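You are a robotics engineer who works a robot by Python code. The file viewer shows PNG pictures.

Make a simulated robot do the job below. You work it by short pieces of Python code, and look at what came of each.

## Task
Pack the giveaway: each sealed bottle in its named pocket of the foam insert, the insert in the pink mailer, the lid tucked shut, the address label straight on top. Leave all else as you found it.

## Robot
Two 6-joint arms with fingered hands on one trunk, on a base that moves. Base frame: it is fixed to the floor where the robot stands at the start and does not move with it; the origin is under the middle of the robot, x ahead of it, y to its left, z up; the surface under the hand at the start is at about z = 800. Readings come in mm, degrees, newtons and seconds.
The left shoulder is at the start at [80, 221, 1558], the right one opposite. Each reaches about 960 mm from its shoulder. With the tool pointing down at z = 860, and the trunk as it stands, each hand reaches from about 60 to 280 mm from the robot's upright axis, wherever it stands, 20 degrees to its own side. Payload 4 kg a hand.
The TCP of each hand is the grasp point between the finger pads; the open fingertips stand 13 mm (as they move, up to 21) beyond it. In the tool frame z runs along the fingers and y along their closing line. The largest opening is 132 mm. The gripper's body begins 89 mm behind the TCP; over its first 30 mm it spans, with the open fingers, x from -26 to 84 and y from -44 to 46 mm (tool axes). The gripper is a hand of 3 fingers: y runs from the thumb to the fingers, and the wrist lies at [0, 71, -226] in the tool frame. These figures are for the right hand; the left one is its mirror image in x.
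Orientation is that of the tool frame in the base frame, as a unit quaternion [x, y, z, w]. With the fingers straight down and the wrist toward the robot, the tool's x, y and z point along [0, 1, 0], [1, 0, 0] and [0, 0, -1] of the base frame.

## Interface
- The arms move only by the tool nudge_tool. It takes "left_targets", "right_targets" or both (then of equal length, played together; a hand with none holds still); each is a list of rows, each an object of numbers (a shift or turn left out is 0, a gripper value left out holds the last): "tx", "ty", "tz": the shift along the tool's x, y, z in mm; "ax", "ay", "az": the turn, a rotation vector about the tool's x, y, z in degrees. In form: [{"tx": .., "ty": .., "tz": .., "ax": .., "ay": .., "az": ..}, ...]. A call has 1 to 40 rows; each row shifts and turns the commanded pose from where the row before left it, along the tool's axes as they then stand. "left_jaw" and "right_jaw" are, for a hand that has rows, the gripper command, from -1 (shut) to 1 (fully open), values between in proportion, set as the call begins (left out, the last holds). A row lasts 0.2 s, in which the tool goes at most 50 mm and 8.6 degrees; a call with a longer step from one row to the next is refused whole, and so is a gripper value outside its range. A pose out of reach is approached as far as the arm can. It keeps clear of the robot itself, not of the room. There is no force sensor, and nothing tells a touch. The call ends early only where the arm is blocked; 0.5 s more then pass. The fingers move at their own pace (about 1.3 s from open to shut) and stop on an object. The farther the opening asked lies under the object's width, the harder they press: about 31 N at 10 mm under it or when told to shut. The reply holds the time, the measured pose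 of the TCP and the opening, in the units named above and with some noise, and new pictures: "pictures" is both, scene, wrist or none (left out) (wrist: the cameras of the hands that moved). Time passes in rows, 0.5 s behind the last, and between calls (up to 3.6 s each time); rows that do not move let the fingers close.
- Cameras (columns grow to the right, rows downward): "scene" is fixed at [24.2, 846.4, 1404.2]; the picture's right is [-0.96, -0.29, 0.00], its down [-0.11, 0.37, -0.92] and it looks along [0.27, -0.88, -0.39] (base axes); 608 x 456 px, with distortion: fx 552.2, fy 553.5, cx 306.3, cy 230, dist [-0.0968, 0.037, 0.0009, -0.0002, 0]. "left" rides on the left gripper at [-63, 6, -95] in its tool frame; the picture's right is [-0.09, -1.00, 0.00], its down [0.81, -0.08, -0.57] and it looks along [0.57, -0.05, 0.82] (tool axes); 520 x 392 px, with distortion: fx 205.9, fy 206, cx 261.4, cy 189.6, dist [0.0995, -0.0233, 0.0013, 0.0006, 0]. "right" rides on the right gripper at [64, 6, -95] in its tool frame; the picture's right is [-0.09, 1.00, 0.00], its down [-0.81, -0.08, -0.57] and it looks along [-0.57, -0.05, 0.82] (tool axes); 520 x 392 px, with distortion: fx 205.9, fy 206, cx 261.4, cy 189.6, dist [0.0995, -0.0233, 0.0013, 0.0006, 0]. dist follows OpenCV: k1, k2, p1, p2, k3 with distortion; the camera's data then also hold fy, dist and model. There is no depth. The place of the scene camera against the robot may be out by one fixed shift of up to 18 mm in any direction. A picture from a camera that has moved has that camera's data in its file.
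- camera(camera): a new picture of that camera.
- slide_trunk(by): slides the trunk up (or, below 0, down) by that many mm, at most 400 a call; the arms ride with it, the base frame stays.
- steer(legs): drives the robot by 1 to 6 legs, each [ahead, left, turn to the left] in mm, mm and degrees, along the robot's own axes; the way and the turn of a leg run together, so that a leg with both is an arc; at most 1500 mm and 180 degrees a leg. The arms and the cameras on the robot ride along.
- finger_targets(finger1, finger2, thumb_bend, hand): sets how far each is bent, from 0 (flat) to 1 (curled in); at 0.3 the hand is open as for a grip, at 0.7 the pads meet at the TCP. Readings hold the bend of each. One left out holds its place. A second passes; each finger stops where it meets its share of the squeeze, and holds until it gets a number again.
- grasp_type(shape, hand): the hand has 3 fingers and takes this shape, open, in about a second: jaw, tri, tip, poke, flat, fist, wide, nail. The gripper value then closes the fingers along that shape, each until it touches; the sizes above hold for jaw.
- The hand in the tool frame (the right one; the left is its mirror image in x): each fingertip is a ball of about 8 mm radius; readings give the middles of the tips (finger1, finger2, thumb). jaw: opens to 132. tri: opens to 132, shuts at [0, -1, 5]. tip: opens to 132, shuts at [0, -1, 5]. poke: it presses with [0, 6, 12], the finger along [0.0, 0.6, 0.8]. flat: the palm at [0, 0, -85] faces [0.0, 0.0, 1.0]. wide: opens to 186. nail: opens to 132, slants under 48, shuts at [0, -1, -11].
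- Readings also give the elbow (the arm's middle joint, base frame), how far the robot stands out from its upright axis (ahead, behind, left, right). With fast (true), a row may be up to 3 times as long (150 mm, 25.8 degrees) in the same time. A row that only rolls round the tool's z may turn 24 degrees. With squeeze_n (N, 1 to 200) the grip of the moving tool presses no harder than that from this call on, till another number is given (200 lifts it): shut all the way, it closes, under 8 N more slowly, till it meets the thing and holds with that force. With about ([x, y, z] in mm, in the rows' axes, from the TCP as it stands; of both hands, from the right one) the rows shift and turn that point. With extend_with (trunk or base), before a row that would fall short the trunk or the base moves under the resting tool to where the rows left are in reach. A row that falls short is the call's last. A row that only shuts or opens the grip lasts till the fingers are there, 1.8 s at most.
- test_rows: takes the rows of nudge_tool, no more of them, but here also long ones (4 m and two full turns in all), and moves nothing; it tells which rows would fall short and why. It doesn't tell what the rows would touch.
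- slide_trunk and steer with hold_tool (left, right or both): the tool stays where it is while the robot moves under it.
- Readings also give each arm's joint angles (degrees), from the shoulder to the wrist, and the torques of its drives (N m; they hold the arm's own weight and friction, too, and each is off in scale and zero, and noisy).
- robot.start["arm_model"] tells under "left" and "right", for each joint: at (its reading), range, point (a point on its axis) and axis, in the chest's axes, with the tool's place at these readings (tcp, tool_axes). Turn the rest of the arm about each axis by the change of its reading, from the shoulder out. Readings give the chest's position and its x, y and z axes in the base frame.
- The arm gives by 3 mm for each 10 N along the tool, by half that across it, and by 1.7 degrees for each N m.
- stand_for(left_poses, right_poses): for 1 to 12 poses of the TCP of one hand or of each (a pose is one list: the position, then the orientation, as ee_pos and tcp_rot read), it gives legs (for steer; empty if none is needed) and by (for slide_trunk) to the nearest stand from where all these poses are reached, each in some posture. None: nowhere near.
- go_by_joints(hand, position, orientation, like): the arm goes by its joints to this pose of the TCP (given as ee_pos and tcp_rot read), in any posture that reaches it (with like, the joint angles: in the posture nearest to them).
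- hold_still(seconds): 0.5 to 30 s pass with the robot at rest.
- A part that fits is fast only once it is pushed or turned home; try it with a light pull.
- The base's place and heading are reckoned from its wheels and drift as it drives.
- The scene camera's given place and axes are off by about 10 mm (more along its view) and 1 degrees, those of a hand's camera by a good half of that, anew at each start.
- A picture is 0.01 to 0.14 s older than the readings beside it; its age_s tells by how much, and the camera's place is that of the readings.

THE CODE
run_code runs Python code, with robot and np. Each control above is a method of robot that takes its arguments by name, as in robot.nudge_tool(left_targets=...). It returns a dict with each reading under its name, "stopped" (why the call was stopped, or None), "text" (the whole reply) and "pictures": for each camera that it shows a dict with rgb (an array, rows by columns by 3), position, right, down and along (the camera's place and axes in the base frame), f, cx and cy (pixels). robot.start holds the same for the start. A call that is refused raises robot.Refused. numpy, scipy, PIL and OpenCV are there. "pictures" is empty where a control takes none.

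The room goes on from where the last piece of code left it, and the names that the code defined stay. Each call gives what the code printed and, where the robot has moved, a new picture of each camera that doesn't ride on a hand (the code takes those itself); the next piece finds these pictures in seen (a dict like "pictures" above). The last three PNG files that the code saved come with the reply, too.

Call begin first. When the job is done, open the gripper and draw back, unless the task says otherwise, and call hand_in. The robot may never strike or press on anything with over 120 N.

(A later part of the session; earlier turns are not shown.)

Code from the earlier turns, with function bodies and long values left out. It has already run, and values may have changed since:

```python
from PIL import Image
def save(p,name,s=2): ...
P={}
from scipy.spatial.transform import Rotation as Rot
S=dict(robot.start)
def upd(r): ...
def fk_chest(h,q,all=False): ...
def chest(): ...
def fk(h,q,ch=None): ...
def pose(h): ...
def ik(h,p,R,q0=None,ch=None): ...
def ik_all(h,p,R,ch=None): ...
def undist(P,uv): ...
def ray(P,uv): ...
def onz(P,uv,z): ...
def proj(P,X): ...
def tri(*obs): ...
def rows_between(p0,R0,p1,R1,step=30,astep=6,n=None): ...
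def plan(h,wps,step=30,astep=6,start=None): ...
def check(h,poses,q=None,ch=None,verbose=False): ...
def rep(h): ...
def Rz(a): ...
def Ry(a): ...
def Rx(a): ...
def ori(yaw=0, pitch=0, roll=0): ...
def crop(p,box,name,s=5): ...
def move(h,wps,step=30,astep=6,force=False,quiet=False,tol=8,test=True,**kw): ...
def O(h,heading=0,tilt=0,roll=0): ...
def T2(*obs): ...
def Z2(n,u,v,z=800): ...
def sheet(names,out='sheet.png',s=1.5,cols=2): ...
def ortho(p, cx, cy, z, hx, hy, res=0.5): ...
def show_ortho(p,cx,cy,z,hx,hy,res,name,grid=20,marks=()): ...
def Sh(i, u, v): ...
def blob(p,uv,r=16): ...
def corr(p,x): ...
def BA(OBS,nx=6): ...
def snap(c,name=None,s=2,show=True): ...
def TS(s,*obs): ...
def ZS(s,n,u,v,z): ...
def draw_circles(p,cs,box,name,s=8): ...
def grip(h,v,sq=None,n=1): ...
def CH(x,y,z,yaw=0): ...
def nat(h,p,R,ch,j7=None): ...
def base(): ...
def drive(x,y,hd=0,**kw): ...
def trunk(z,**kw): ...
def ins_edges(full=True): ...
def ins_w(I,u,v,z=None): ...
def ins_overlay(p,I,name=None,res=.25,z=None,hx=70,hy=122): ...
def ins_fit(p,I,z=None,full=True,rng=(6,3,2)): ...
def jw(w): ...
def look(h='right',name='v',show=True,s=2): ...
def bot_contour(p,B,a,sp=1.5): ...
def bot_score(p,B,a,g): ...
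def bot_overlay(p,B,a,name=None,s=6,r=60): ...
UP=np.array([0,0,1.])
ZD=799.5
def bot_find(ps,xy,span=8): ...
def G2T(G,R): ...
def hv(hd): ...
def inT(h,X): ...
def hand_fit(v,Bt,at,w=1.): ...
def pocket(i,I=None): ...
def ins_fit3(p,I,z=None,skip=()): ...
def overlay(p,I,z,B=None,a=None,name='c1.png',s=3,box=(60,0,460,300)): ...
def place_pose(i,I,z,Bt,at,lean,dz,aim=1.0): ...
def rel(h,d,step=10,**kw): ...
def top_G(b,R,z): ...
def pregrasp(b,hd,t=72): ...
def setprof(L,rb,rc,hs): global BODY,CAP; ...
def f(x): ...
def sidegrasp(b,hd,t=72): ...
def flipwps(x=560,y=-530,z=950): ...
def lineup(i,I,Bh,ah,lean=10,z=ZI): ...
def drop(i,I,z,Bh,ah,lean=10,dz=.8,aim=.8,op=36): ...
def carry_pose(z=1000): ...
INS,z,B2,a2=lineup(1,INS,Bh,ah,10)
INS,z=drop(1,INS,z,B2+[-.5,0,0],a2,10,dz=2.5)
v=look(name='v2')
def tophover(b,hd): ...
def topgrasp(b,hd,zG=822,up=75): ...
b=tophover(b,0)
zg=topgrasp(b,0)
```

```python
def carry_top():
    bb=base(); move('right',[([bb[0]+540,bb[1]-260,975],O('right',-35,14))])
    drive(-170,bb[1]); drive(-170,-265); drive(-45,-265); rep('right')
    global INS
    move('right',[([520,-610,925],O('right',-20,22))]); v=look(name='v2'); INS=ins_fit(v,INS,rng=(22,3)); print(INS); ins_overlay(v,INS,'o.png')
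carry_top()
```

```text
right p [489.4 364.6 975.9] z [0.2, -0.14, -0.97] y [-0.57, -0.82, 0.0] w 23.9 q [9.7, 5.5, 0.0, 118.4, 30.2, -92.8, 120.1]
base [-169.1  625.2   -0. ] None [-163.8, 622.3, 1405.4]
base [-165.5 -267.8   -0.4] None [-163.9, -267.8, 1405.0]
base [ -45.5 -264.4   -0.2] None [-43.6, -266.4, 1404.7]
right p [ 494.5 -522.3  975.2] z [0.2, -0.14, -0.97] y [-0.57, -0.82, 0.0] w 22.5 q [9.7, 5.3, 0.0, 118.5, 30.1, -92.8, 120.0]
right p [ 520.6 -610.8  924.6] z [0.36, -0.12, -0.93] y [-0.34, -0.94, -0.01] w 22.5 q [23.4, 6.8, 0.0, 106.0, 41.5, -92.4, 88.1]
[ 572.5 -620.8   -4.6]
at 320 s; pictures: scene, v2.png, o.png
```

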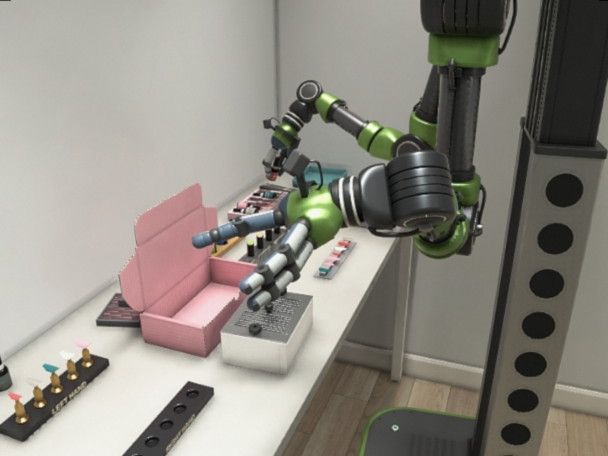

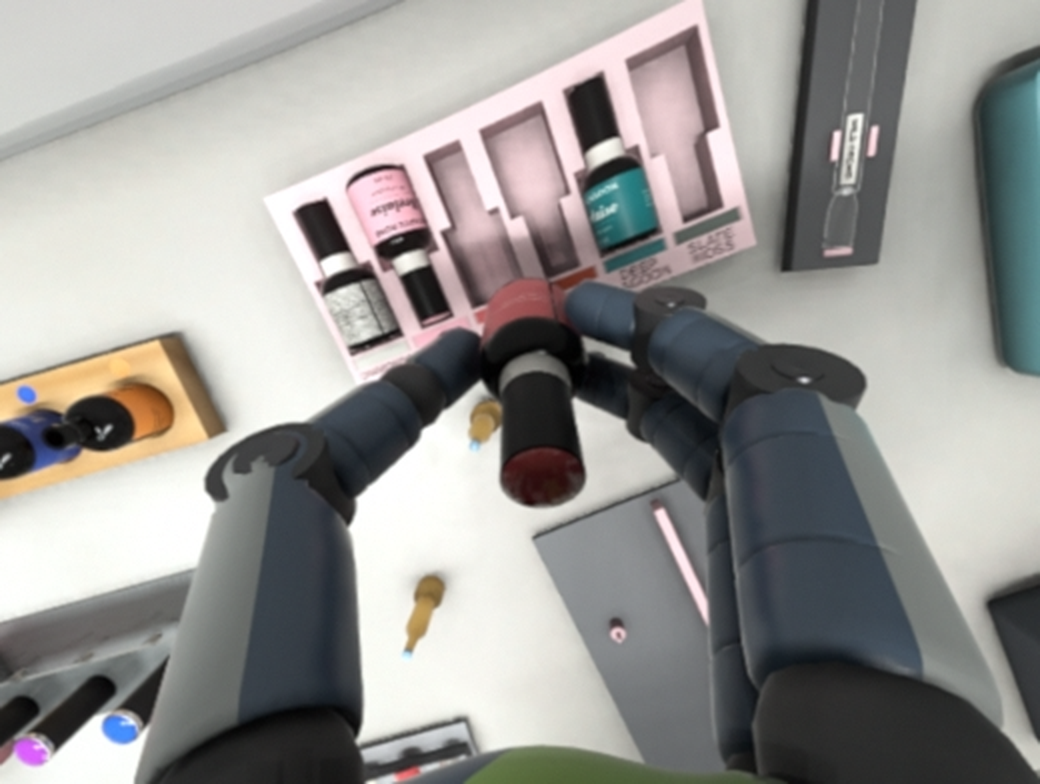

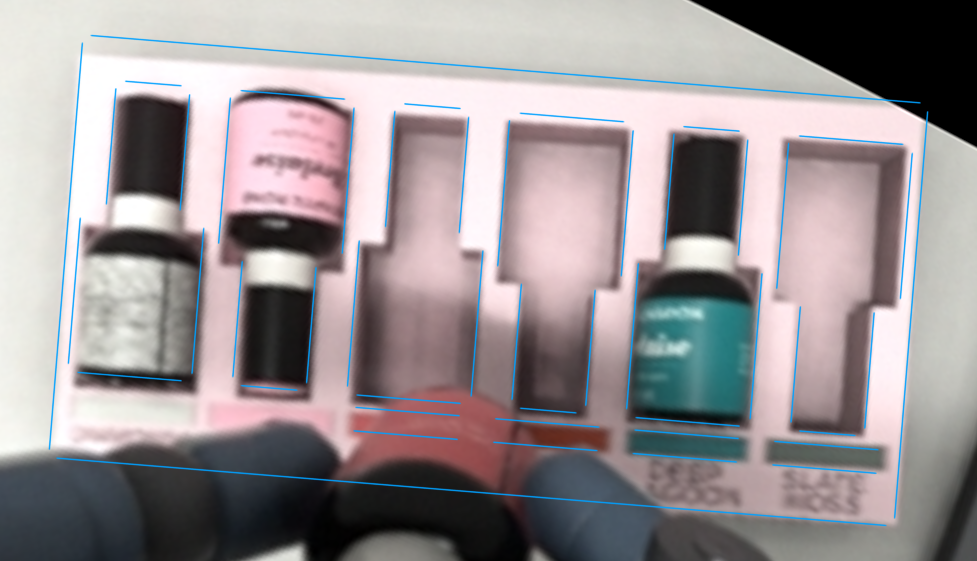

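```python
v=P['v2']; INS=ins_fit(v,INS,rng=(6,2)); INS,z=ins_fit3(v,INS)
INS_W=np.array([608,-591,-.9])
def W2O(X):
    a=INS[2]-INS_W[2]; d=Rz(a)@np.r_[np.array(X[:2],float)-INS_W[:2],0]; return INS[:2]+d[:2]
print('lid mid',W2O([550,-15]),'orange',W2O([700,413]),'green',W2O([726,298]),'base R',W2O([-10,-280]))
def setdown(zg):
    s=ins_w(INS,-113.5,-35)[:2]; R=O('right',-35,0)
    move('right',[(np.r_[s,880],R),(np.r_[s,zg+6],R,15)]); look(name='v2')
    move('right',[(np.r_[s,zg-1],R)],step=3)
    grip('right',jw(56)); p,R=pose('right'); b=(p+1.7*R[:,1])[:2]
    rel('right',[0,0,75],20); return b
b=setdown(zg); hd=-10+INS[2]; b=pregrasp(b,hd)
```

```text
insert [571.13, -620.82, -3.62, 821.27] 8.0
lid mid [540.5 -42.7] orange [710.7 377.7] green [731.2 261.6] base R [ -31.4 -280.8]
right p [ 454.2 -649.4  831. ] z [-0.0, -0.0, -1.0] y [-0.58, -0.82, 0.0] w 22.5 q [30.3, 8.4, 0.0, 91.0, 39.7, -94.0, 99.7]
right p [ 456.5 -649.4  825.6] z [-0.0, -0.0, -1.0] y [-0.57, -0.82, 0.0] w 22.5 q [30.1, 8.7, 0.0, 89.6, 39.7, -93.3, 98.8]
right p [ 454.6 -649.4  898.4] z [-0.0, -0.0, -1.0] y [-0.57, -0.82, 0.0] w 55.9 q [30.2, 10.0, 0.0, 100.2, 40.8, -102.6, 106.5]
right p [ 410.  -637.9  886.3] z [0.89, -0.21, -0.4] y [-0.23, -0.97, -0.0] w 57.8 q [47.6, -22.1, 0.0, 107.4, 72.6, -75.8, 15.7]
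right p [ 429.1 -644.6  833.6] z [0.92, -0.22, -0.31] y [-0.24, -0.97, 0.0] w 57.8 q [46.4, -17.4, 0.0, 91.4, 80.5, -71.3, -0.6]
[ 454.8 -649.1]
at 333 s; pictures: scene, v2.png, v1.png, c1.png
```

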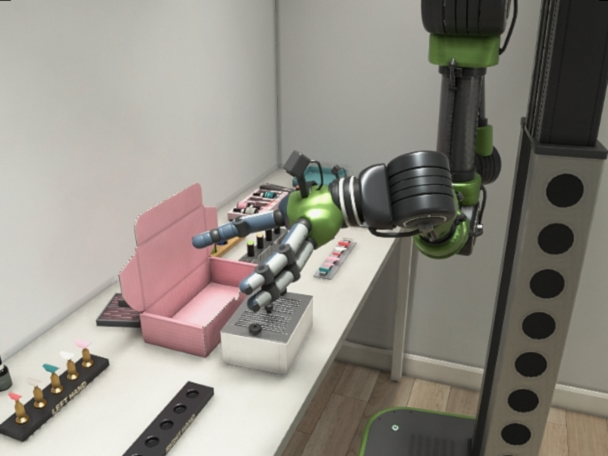

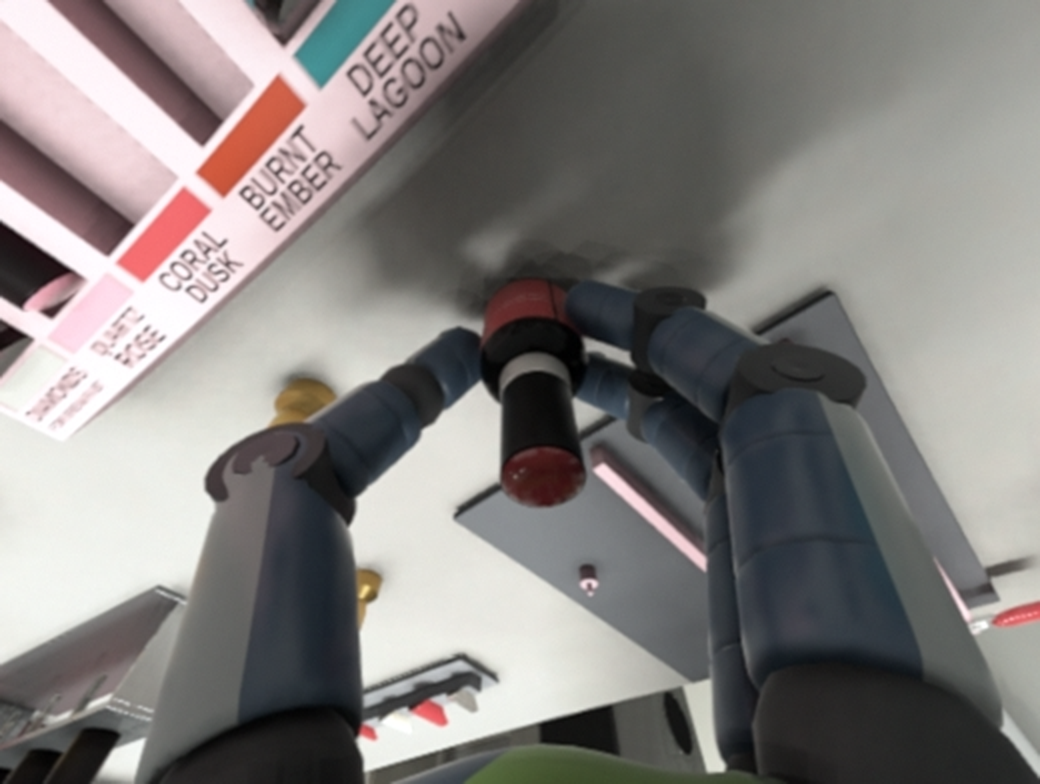

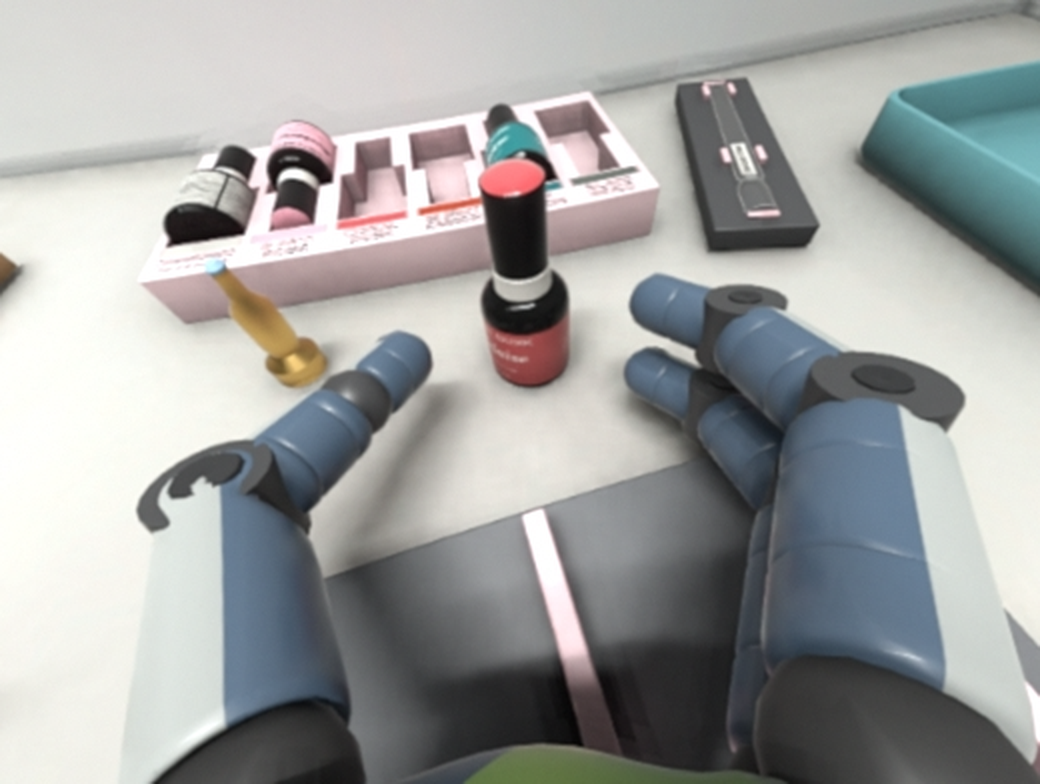

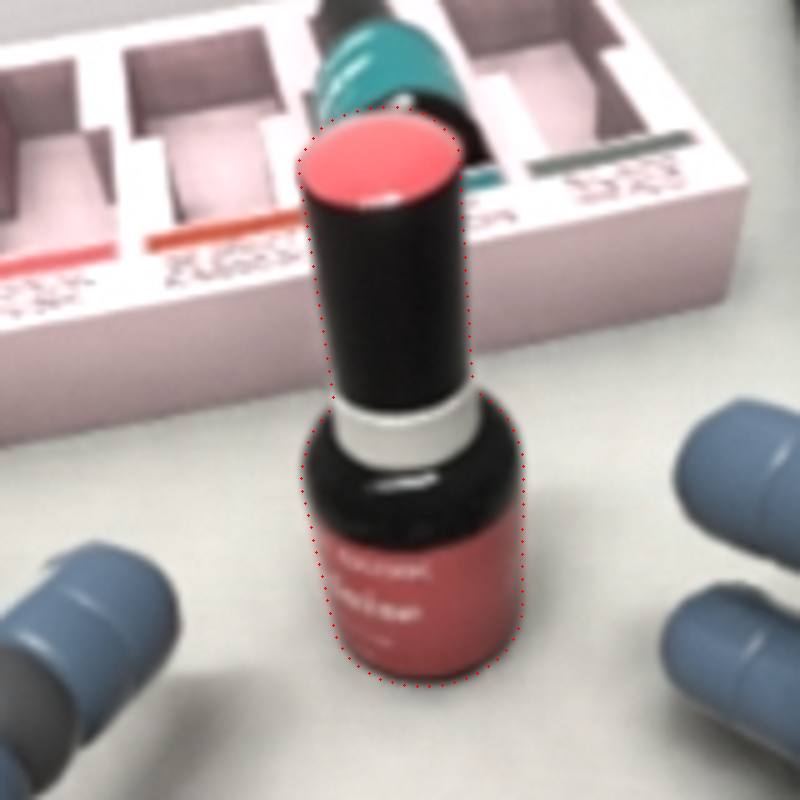

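```python
setprof(71.5,14.4,7.9,36.3)
Bh,ah=sidegrasp(b+[1,0],hd)
move('right',[([525,-610,915],O('right',-4,25))])
INS,z,B2,a2=lineup(3,INS,Bh,ah,10)
```

```text
right p [ 451.7 -645.8  822.2] z [0.92, -0.22, -0.31] y [-0.24, -0.97, 0.0] w 57.8 q [43.4, -14.1, 0.0, 86.7, 81.7, -68.2, -1.5]
refine [-0.3 -1.8  0. ]
right p [ 449.6 -649.9  820. ] z [0.93, -0.23, -0.3] y [-0.24, -0.97, 0.0] w 57.8 q [44.2, -13.8, 0.0, 85.9, 82.0, -68.9, -3.0]
40.4 26.5 [[11.9, 20.8, 5.0], [-11.9, 21.1, 4.9], [-0.2, -21.2, 4.1]]
in hand [-17.5   1.7  12.4]
right p [ 451.6 -649.4  911.2] z [0.92, -0.23, -0.3] y [-0.24, -0.97, 0.0] w 25.8 q [44.1, -17.8, 0.0, 104.8, 76.6, -71.6, 12.9]
in-hand change [-1.5  0.1 -1.5  1.9 -0.1] score 8.8
[[11.9, 20.8, 5.0], [-11.9, 21.1, 4.9], [-0.2, -21.2, 4.1]]
right p [ 523.5 -612.9  915.9] z [0.42, -0.03, -0.91] y [-0.07, -1.0, 0.0] w 25.8 q [26.1, 8.8, 0.0, 101.1, 46.7, -100.3, 71.7]
right p [ 563.5 -600.9  867.5] z [-0.17, 0.01, -0.98] y [-0.06, -1.0, -0.0] w 25.8 q [18.5, 35.2, 0.0, 56.2, 38.3, -108.3, 85.2]
insert [570.03, -621.69, -3.52, 823.3] 5.9
right p [ 561.7 -600.6  851.3] z [-0.17, 0.01, -0.98] y [-0.06, -1.0, -0.01] w 25.8 q [18.7, 35.5, 0.0, 53.0, 37.8, -106.1, 83.2]
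insert [569.79, -621.65, -3.57, 821.88] 5.46
in-hand change [ 1.1 -0.5  2.1 -0.2  0.2] score 7.1
[-17.7   1.2  13.6] [0.943, 0.008, -0.331] to go [ -1.2  -1.6 -13.6]
at 346 s; pictures: scene, c1.png
```

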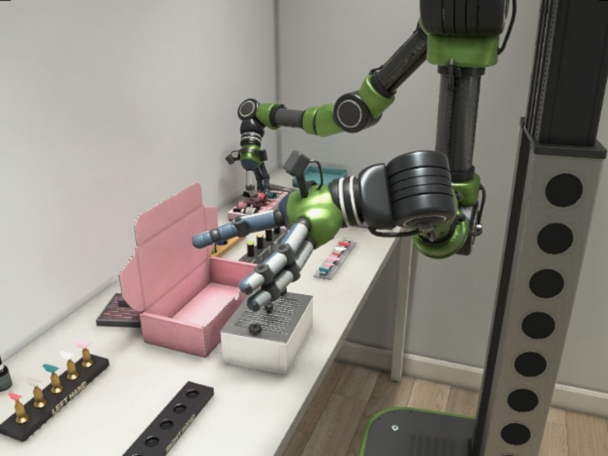

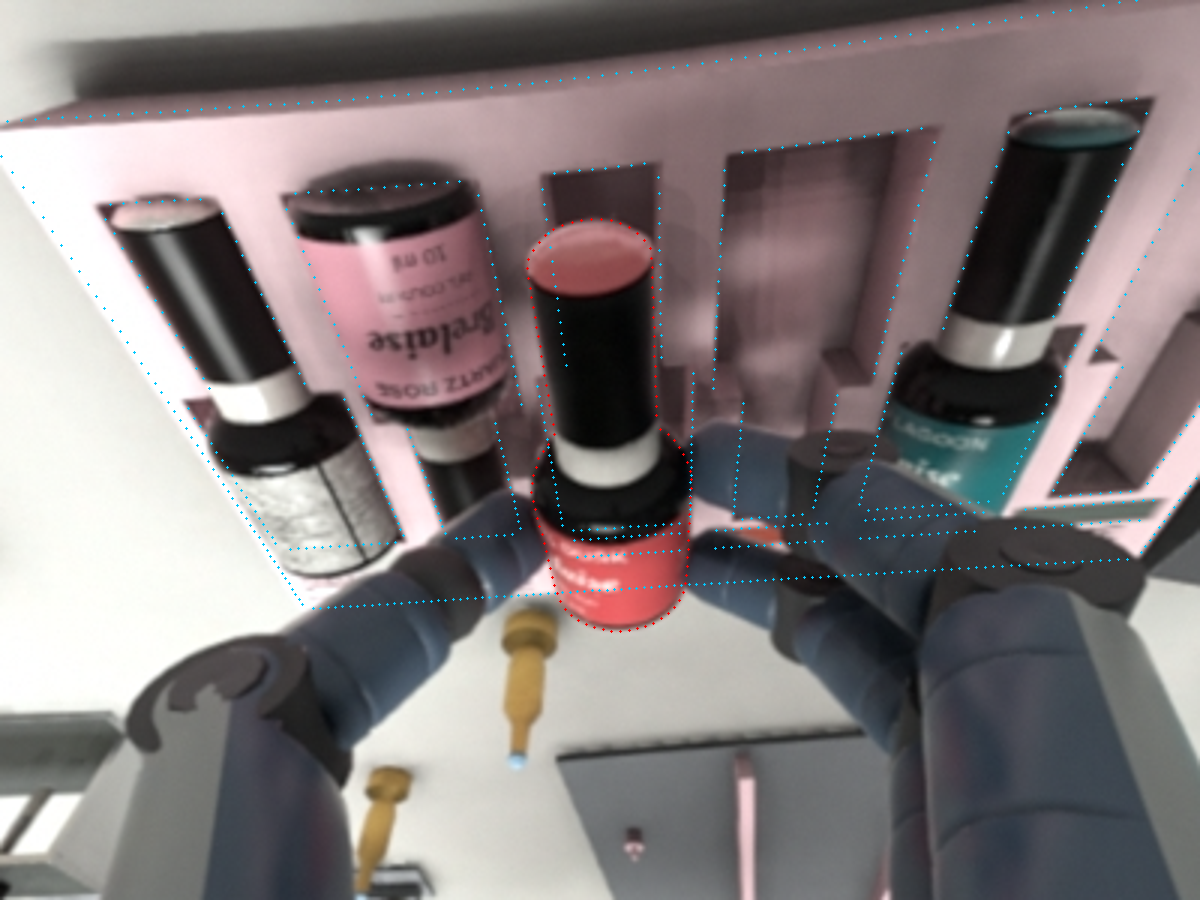

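```python
INS,z=drop(3,INS,z,B2+[-.5,0,0],a2,10,dz=1.2)
```

```text
right p [ 560.9 -602.3  840.4] z [-0.17, 0.0, -0.99] y [-0.06, -1.0, 0.0] w 26.4 q [18.6, 35.6, 0.0, 51.0, 37.0, -104.3, 81.9]
insert [570.06, -621.6, -3.44, 822.19] 5.12
last [ 0.4  0.1 -2. ]
34.3
right p [ 566.  -602.6  871.9] z [-0.17, 0.01, -0.99] y [-0.06, -1.0, 0.0] w 36.8 q [18.5, 35.8, 0.0, 56.1, 38.0, -108.5, 85.4]
at 353 s; pictures: scene, v1.png, v2.png
```

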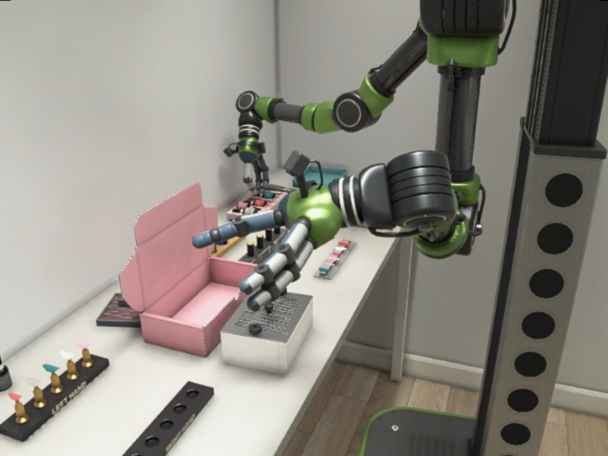

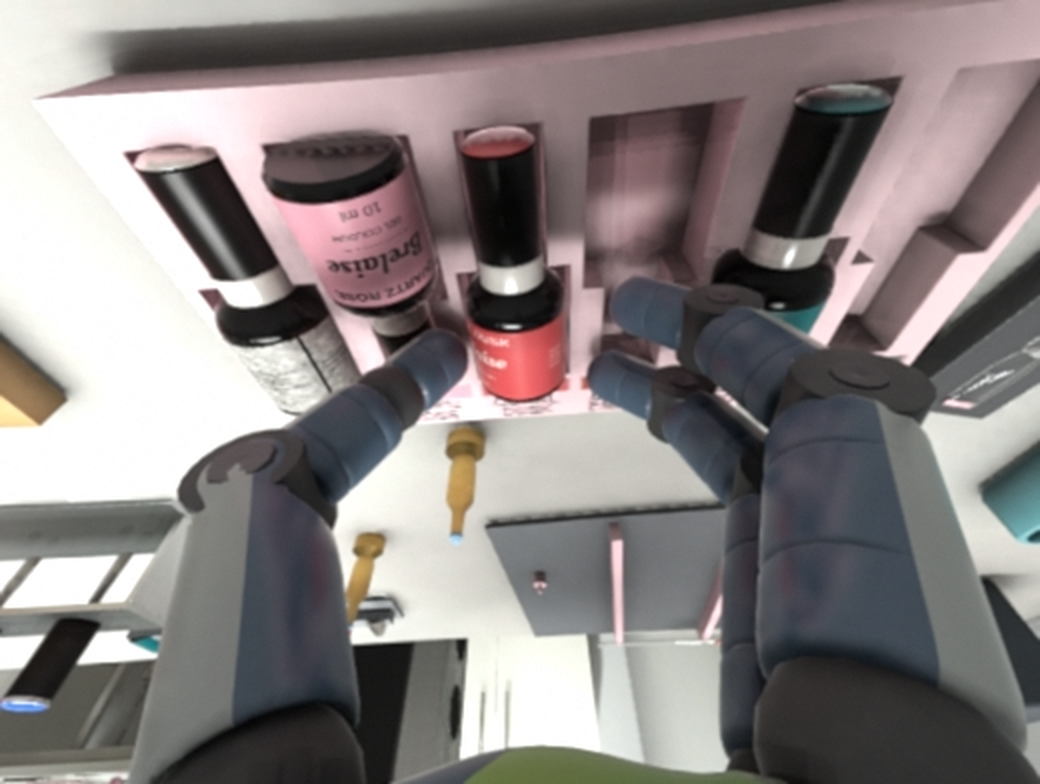

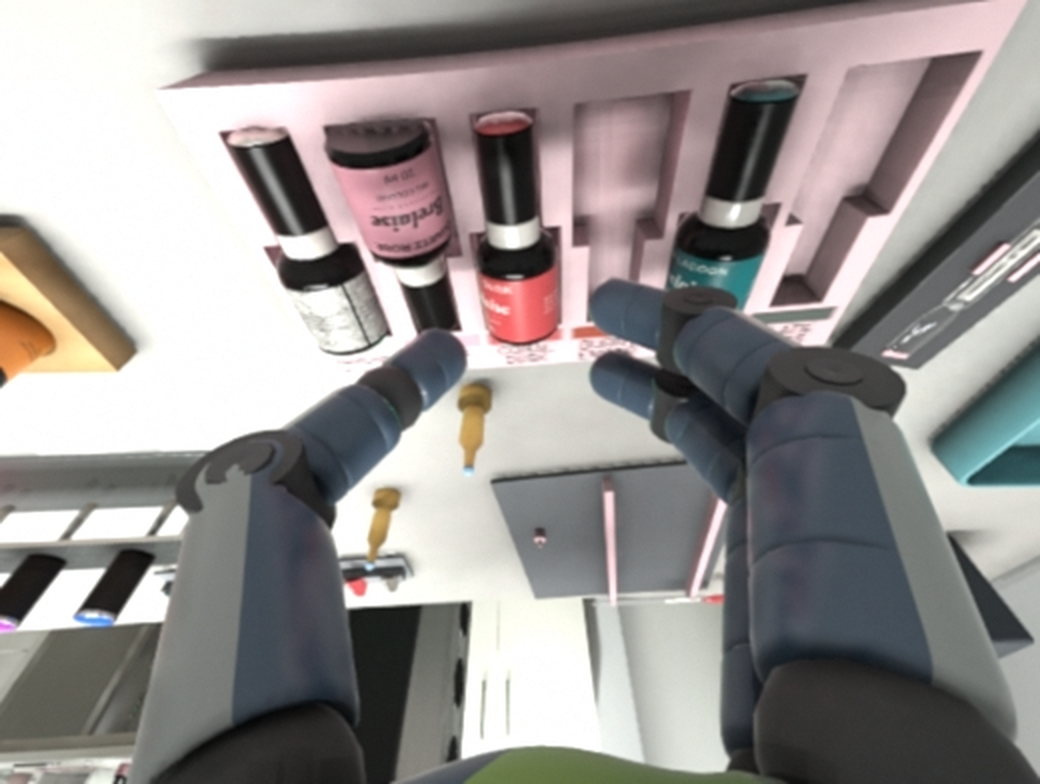

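```python
def tool_pt(v,uv,x):
    p,R=v['tcp']; o,d=ray(v,uv); o=R.T@(o-p); d=R.T@d; return o+d*(x-o[0])/d[0]
v=P['v2']
for n,uv,x in(('thumb pip',(248/2,458/2),10),('thumb pip out',(178/2,490/2),10),('f pip',(830/2,370/2),23),('f pip out',(906/2,388/2),23),('f dip',(697/2,298/2),21),('f dip out',(737/2,302/2),21)): print(n,tool_pt(v,uv,x))
move('right',[([545,-590,930],O('right',0,20))],right_jaw=jw(100)); move('right',[carry_pose()])
drive(-170,-265); drive(-170,580); drive(-40,580); rep('right')
bb=base(); move('right',[([600,310,990],O('right',0,50))])
v=look(name='v2'); bg=bot_find([v],W2O([726,298]),25); bo=bot_find([v],W2O([700,413]),25); print(bg,bo)
Image.fromarray(np.hstack([bot_overlay(v,np.r_[x,ZD],UP) for x in(bo,bg)])).save('c1.png')
```

```text
thumb pip [ 10.  -50.2 -42.4]
thumb pip out [ 10.  -58.  -48.8]
f pip [ 23.   45.9 -45. ]
f pip out [ 23.   52.2 -50.1]
f dip [ 21.   38.3 -13.1]
f dip out [ 21.   45.  -16.6]
right p [ 545.6 -590.   929.9] z [0.34, 0.0, -0.94] y [0.01, -1.0, 0.0] w 99.9 q [22.0, 15.2, 0.0, 96.5, 46.1, -105.9, 75.9]
right p [ 499.3 -521.6 1000.4] z [0.82, -0.0, -0.58] y [-0.0, -1.0, 0.0] w 99.9 q [20.8, -10.5, 0.0, 124.1, 56.4, -81.3, 56.1]
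base [-167.3 -268.     0.1] None [-165.3, -266.0, 1404.5]
base [-157.7  598.5   -1.8] None [-154.8, 599.8, 1404.5]
base [-40.7 587.6   0.1] None [-36.6, 585.2, 1404.7]
right p [ 506.1  328.4 1001.5] z [0.82, 0.0, -0.57] y [-0.0, -1.0, -0.0] w 99.9 q [20.9, -10.6, 0.0, 124.0, 56.6, -81.2, 55.9]
right p [599.4 310.  989.3] z [0.77, -0.0, -0.64] y [-0.0, -1.0, 0.0] w 99.9 q [18.1, 5.4, 0.0, 107.8, 53.2, -82.1, 60.5]
[729.4 258.5] [710.  373.6]
at 368 s; pictures: scene, v2.png, c1.png
```

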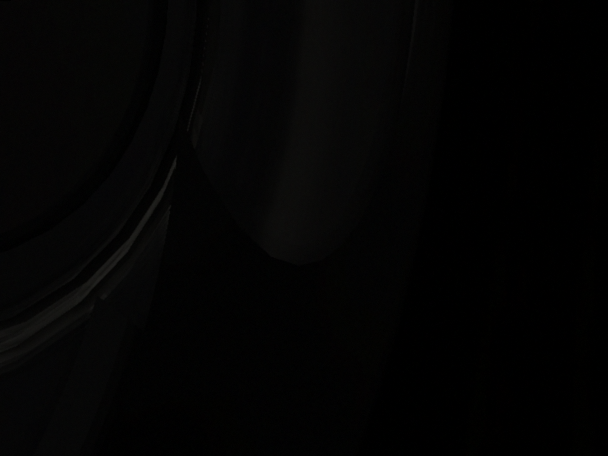

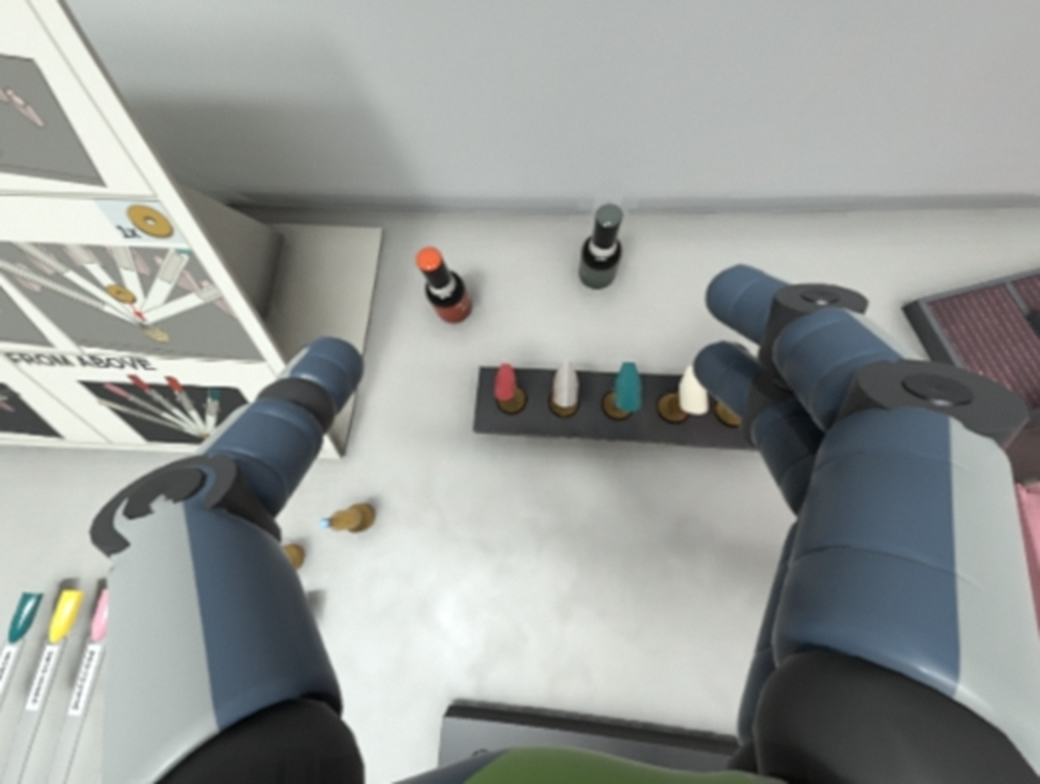

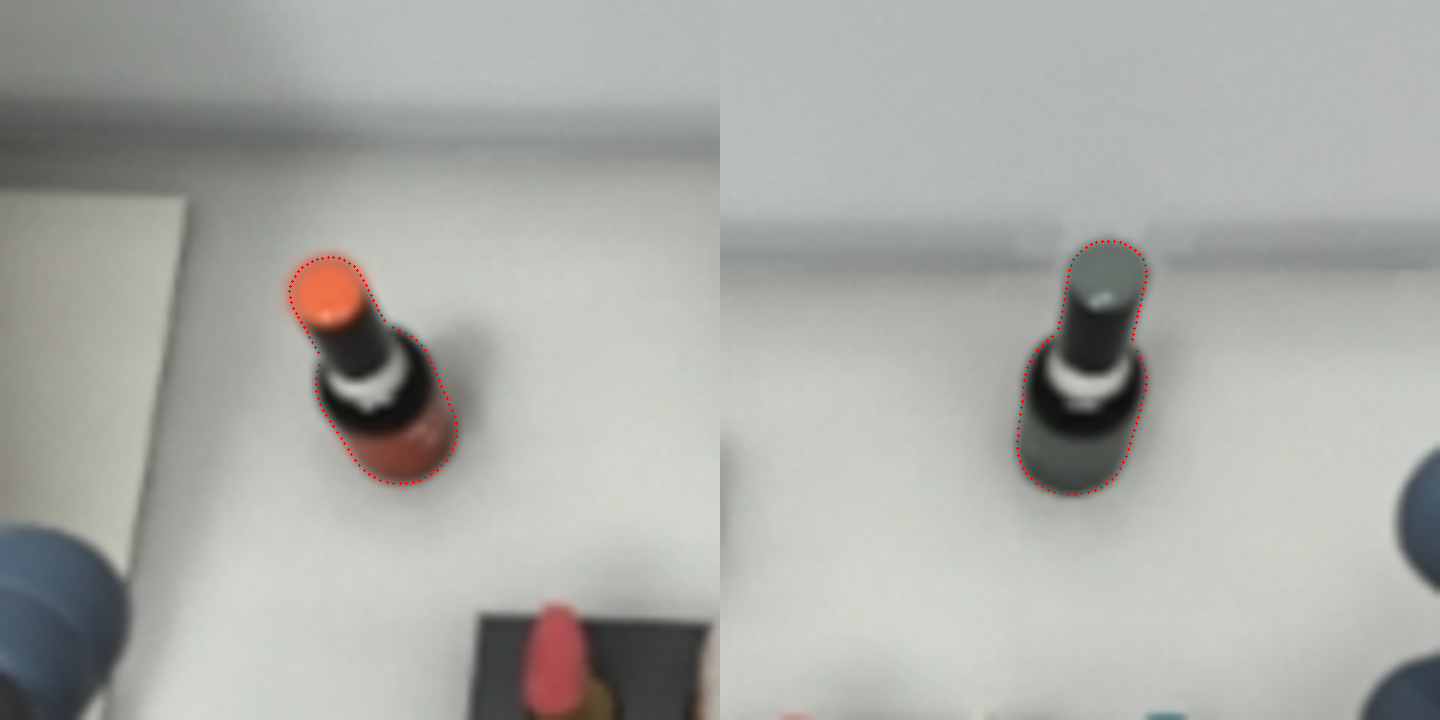

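```python
print('wall',Z2('v2',450,212),Z2('v2',700,214),'plate',Z2('v2',382,228),Z2('v2',342,457))
def tilthover(b,hd,t):
    R=O('right',hd,t)
    move('right',[(top_G(b,R,900)-hv(hd)*15,R)],right_jaw=jw(52)); v=look(name='v1',show=False)
    b=bot_find([v],b,6); print(b)
    move('right',[(top_G(b,R,852)-hv(hd)*4,R)],step=15); v=look(name='v2')
    b=bot_find([v],b,3); print(b); bot_overlay(v,np.r_[b,ZD],UP,'c1.png',5,80); return b
R=O('right',3,24); print(ik('right',top_G(bo,R,822),R))
b=tilthover(bo,3,24)
```

```text
wall [795.8 375.1 800. ] [770.9 173.7 800. ] plate [785.4 432.8 800. ] [596.6 455.9 800. ]
(array([  6.4,  36.3,   0. ,  44.2,  46.2, -71.6,  60.1]), np.float64(1.8138598726733993e-11))
right p [692.7 376.3 903.4] z [0.4, 0.03, -0.91] y [0.05, -1.0, -0.0] w 53.0 q [6.5, 30.0, 0.0, 68.3, 43.8, -84.4, 72.8]
[711.2 373.3]
right p [704.5 373.1 856.2] z [0.4, 0.02, -0.92] y [0.05, -1.0, 0.0] w 53.0 q [6.5, 32.8, 0.0, 56.0, 44.3, -77.6, 66.1]
[710.3 373. ]
at 372 s; pictures: scene, v2.png, c1.png
```

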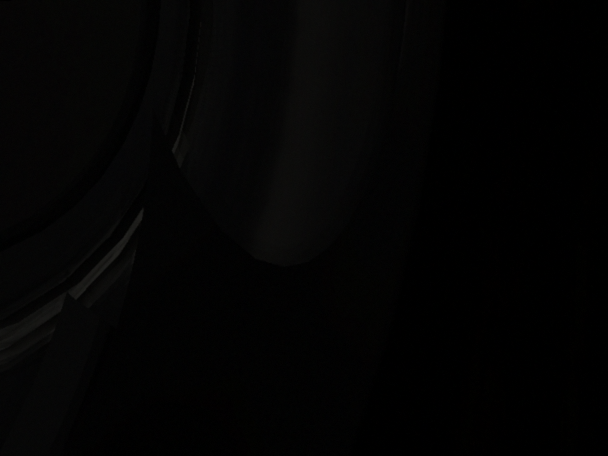

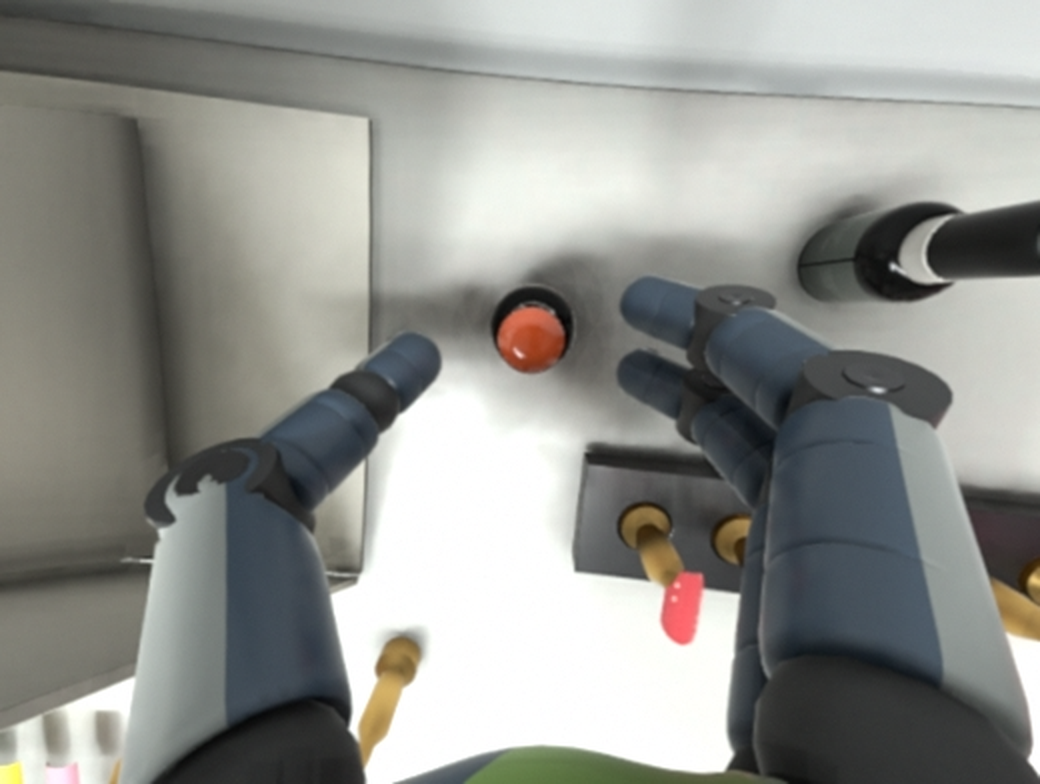

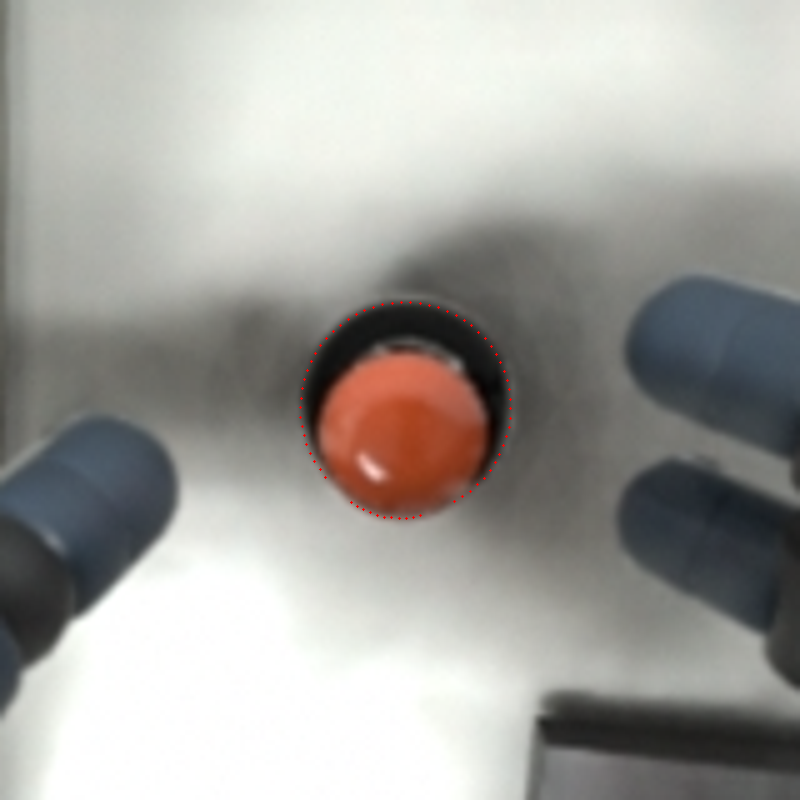

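```python
def tiltgrasp(b,hd,t,zG=820.5):
    R=O('right',hd,t)
    move('right',[(top_G(b,R,zG),R)],step=8)
    print(grip('right',jw(40)),grip('right',-1,sq=7),S['right_fingertips']); v=look(name='v2'); p,R=v['tcp']; zg=p[2]
    Bt=R.T@(np.r_[b,ZD]-p); at=R.T@UP
    rel('right',[0,0,25],8,squeeze_n=10); rel('right',[-8,-10,70],20); v=look(name='v1',show=False)
    B1,a1=hand_fit(v,Bt,at,3); p,R=v['tcp']; bot_overlay(v,p+R@B1,R@a1,'c1.png',5,80); return zg,B1,a1
zg,B1,a1=tiltgrasp(b,3,24)
```

```text
right p [710.5 374.8 824.7] z [0.4, 0.02, -0.92] y [0.05, -1.0, 0.0] w 53.0 q [6.3, 35.5, 0.0, 45.9, 45.7, -72.2, 60.8]
38.6 23.5 [[12.2, 19.8, 4.6], [-11.8, 19.8, 5.2], [1.1, -21.0, 3.8]]
right p [710.  374.5 850.3] z [0.4, 0.02, -0.92] y [0.05, -1.0, 0.0] w 23.1 q [6.3, 34.1, 0.0, 52.6, 44.6, -76.0, 64.8]
right p [701.6 363.8 919.8] z [0.4, 0.02, -0.92] y [0.05, -1.0, 0.0] w 23.1 q [7.5, 31.9, 0.0, 68.0, 43.4, -86.3, 73.1]
in-hand change [ 0.2 -1.  -2.2  2.   3.2] score 8.1
at 379 s; pictures: scene, v2.png, c1.png
```

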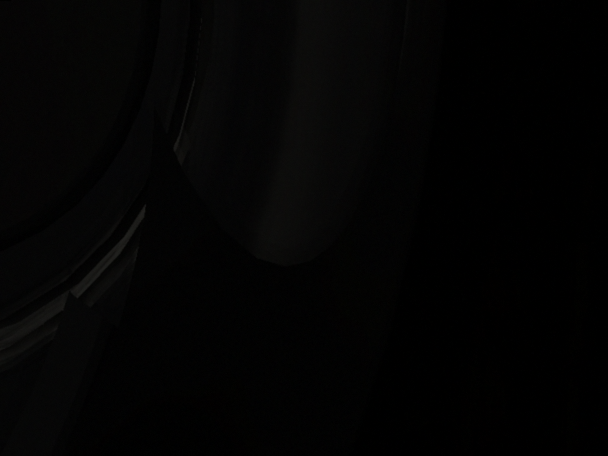

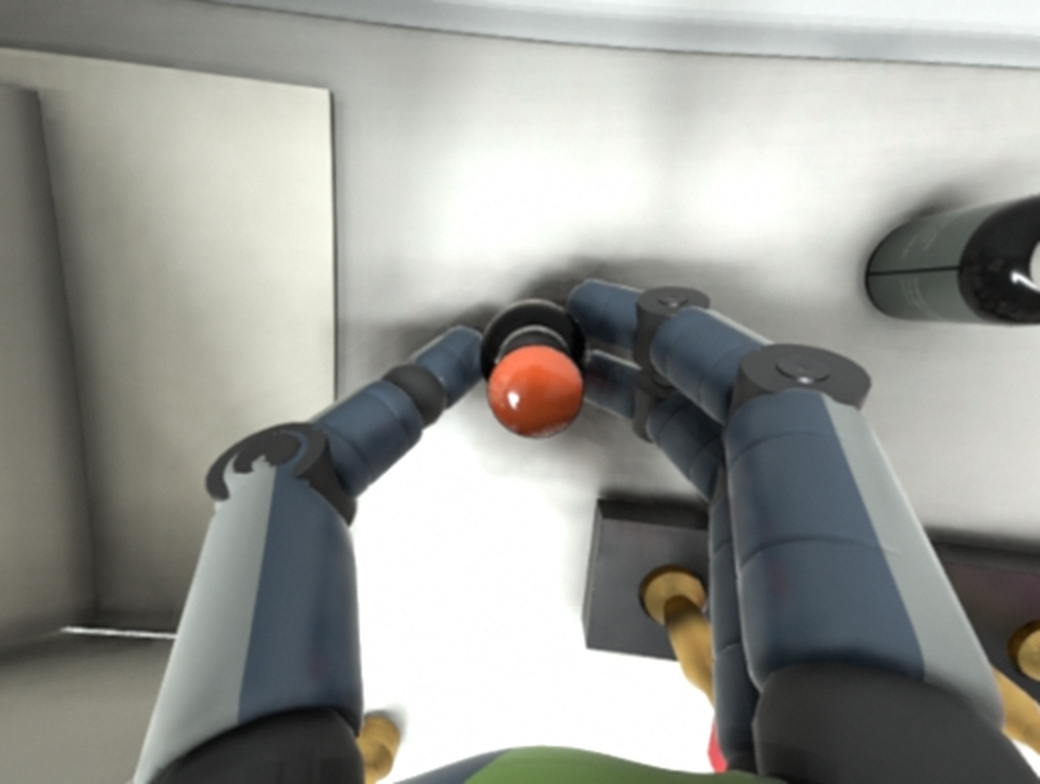

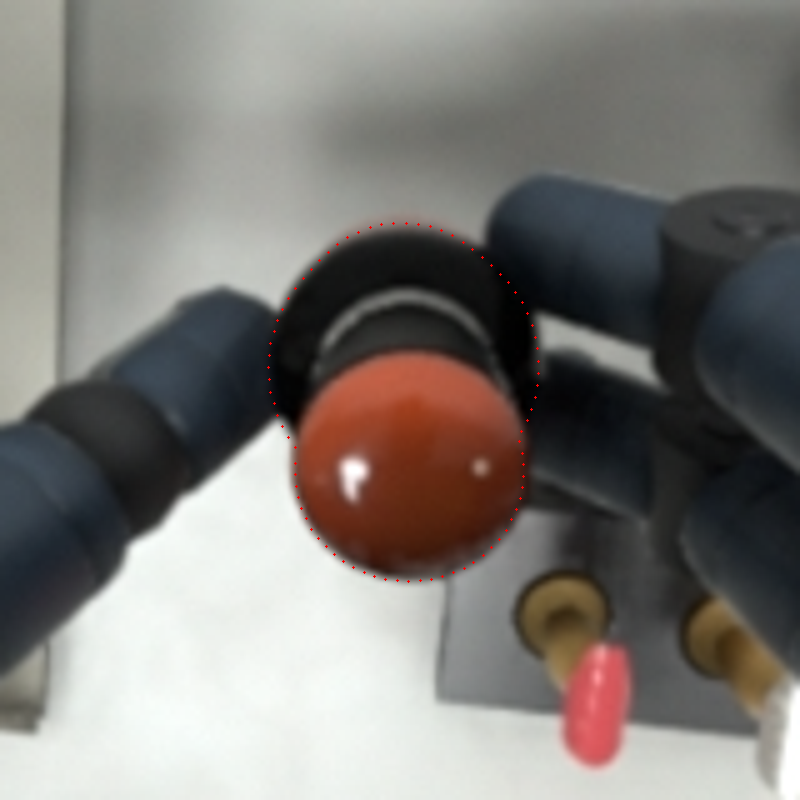

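```python
def carry_tilt():
    global INS
    rel('right',[-40,-20,45]); bb=base(); move('right',[([bb[0]+540,bb[1]-260,975],O('right',0,30))])
    drive(-180,bb[1]); drive(-180,-275); drive(-70,-285); rep('right')
    move('right',[(np.r_[ins_w(INS,-85,-10)[:2],925],O('right',-15,24))]); v=look(name='v2'); INS=ins_fit(v,INS,rng=(32,3)); INS=ins_fit(v,INS,rng=(5,2)); INS,z=ins_fit3(v,INS); ins_overlay(v,INS,'o.png')
carry_tilt()
```

```text
right p [661.8 343.1 965.3] z [0.4, 0.02, -0.92] y [0.05, -1.0, 0.0] w 23.1 q [10.2, 27.0, 0.0, 83.7, 44.2, -95.8, 78.7]
right p [499.3 331.4 973.1] z [0.5, -0.0, -0.86] y [-0.0, -1.0, -0.0] w 23.1 q [16.9, 0.4, 0.0, 119.7, 47.7, -99.8, 79.4]
base [-177.4  580.7   -0.4] None [-175.1, 586.0, 1405.1]
base [-172.1 -242.4    0.3] None [-172.0, -249.8, 1405.8]
base [ -71.8 -292.5   -0.2] None [-71.6, -289.5, 1404.0]
right p [ 461.4 -545.5  973.8] z [0.5, -0.0, -0.86] y [-0.01, -1.0, -0.0] w 23.1 q [17.0, 0.4, 0.0, 119.7, 47.7, -100.0, 79.4]
right p [ 485.8 -627.3  925.5] z [0.4, -0.1, -0.91] y [-0.26, -0.97, -0.01] w 23.1 q [23.3, 5.4, 0.0, 107.3, 43.4, -94.0, 83.4]
insert [550.91, -630.23, -5.17, 822.13] 8.46
at 393 s; pictures: scene, v2.png, o.png
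```

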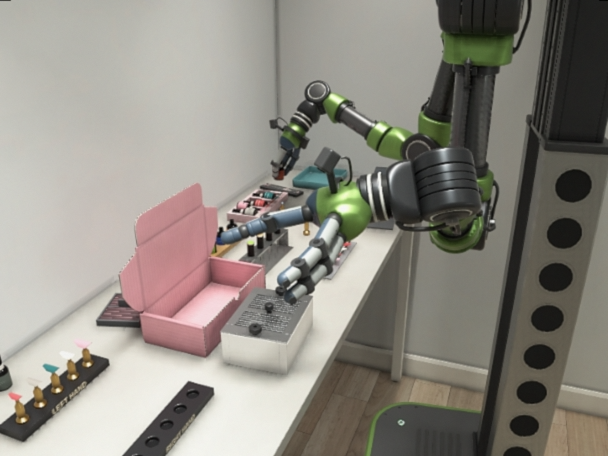

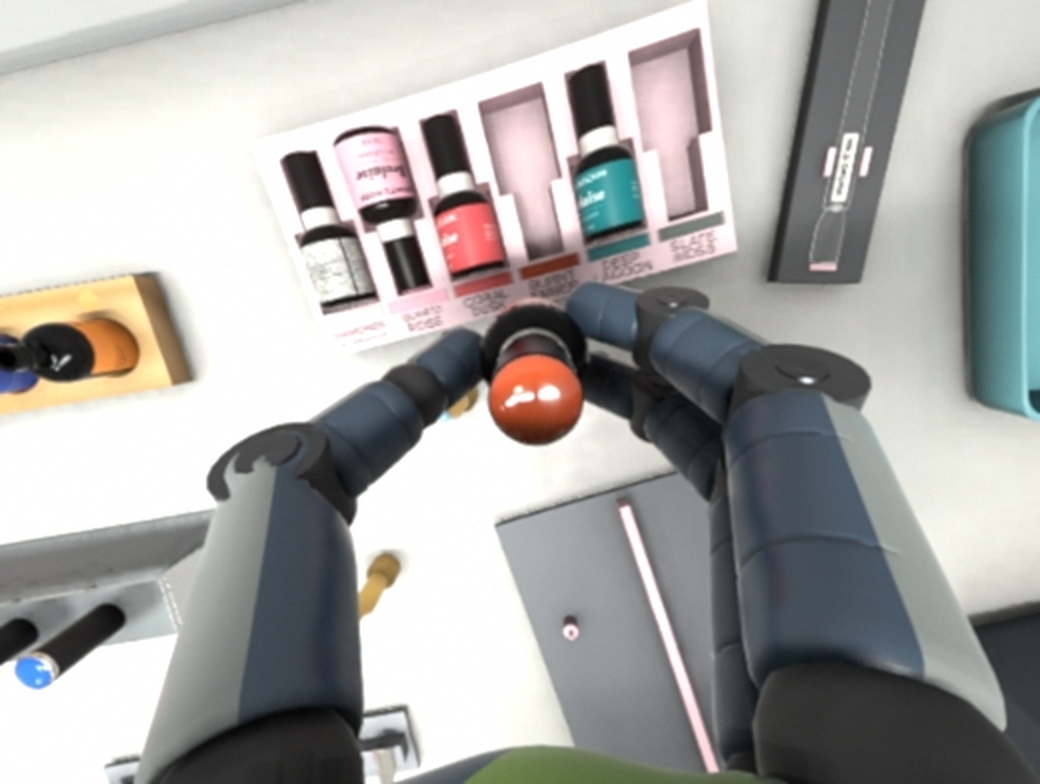

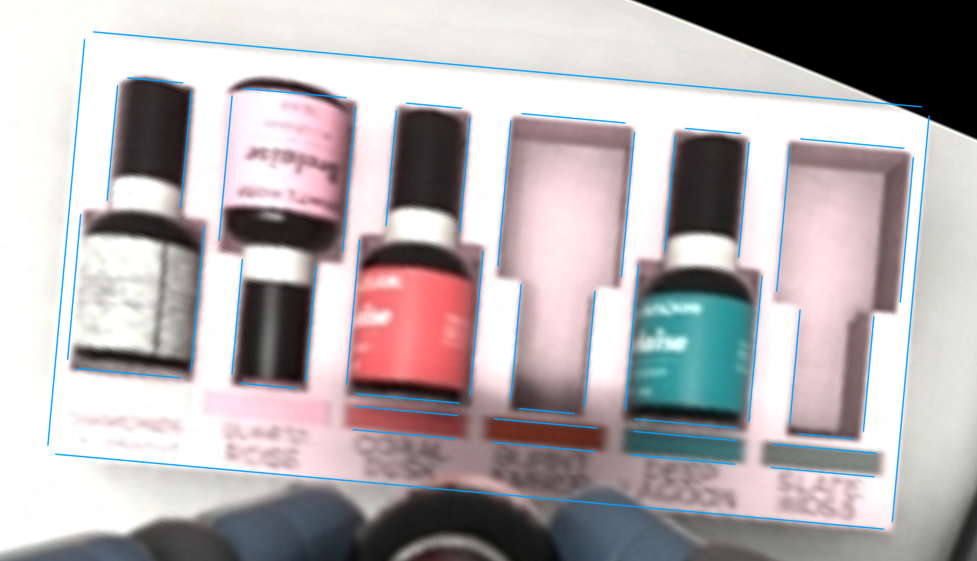

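```python
def setdown_tilt(zg,a1,t):
    s=ins_w(INS,-113.5,-36)[:2]; R=O('right',-15+INS[2],t)
    a=R@a1; ax=np.cross(a,UP); print('tilt of bottle',np.degrees(np.linalg.norm(ax))); R=Rot.from_rotvec(ax*.7).as_matrix()@R
    p=top_G(s,R,820); p[2]=zg
    move('right',[(p+[0,0,55],R),(p+[0,0,6],R,15)])
    move('right',[(p+[0,0,-1.2],R)],step=3); look(name='v2')
    grip('right',jw(56)); p,R=pose('right'); b=(p+1.7*R[:,1]+4.7*R[:,2])[:2]
    rel('right',[-5,0,70],20); return b
b=setdown_tilt(zg,a1,24); hd=-9+INS[2]; b=pregrasp(b,hd)
```

```text
tilt of bottle 2.622187702735858
right p [ 432.5 -654.6  828.8] z [0.35, -0.15, -0.92] y [-0.34, -0.94, 0.02] w 23.1 q [28.5, -2.4, 0.0, 100.7, 41.9, -84.9, 74.0]
right p [ 433.6 -652.8  824.9] z [0.35, -0.15, -0.92] y [-0.35, -0.94, 0.02] w 23.1 q [28.0, -2.4, 0.0, 99.9, 41.7, -83.7, 74.2]
right p [ 429.3 -652.5  896.6] z [0.35, -0.15, -0.92] y [-0.35, -0.94, 0.02] w 55.2 q [28.5, -2.0, 0.0, 111.4, 41.6, -92.8, 81.8]
right p [ 386.8 -641.6  886.5] z [0.88, -0.22, -0.41] y [-0.24, -0.97, -0.0] w 57.1 q [42.2, -23.7, 0.0, 108.9, 72.1, -70.3, 17.9]
right p [ 409.9 -650.1  831.5] z [0.92, -0.23, -0.31] y [-0.25, -0.97, 0.0] w 57.1 q [40.9, -18.3, 0.0, 91.7, 82.1, -65.6, -0.6]
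[ 435.6 -655.2]
at 404 s; pictures: scene, v2.png, v1.png, c1.png
```

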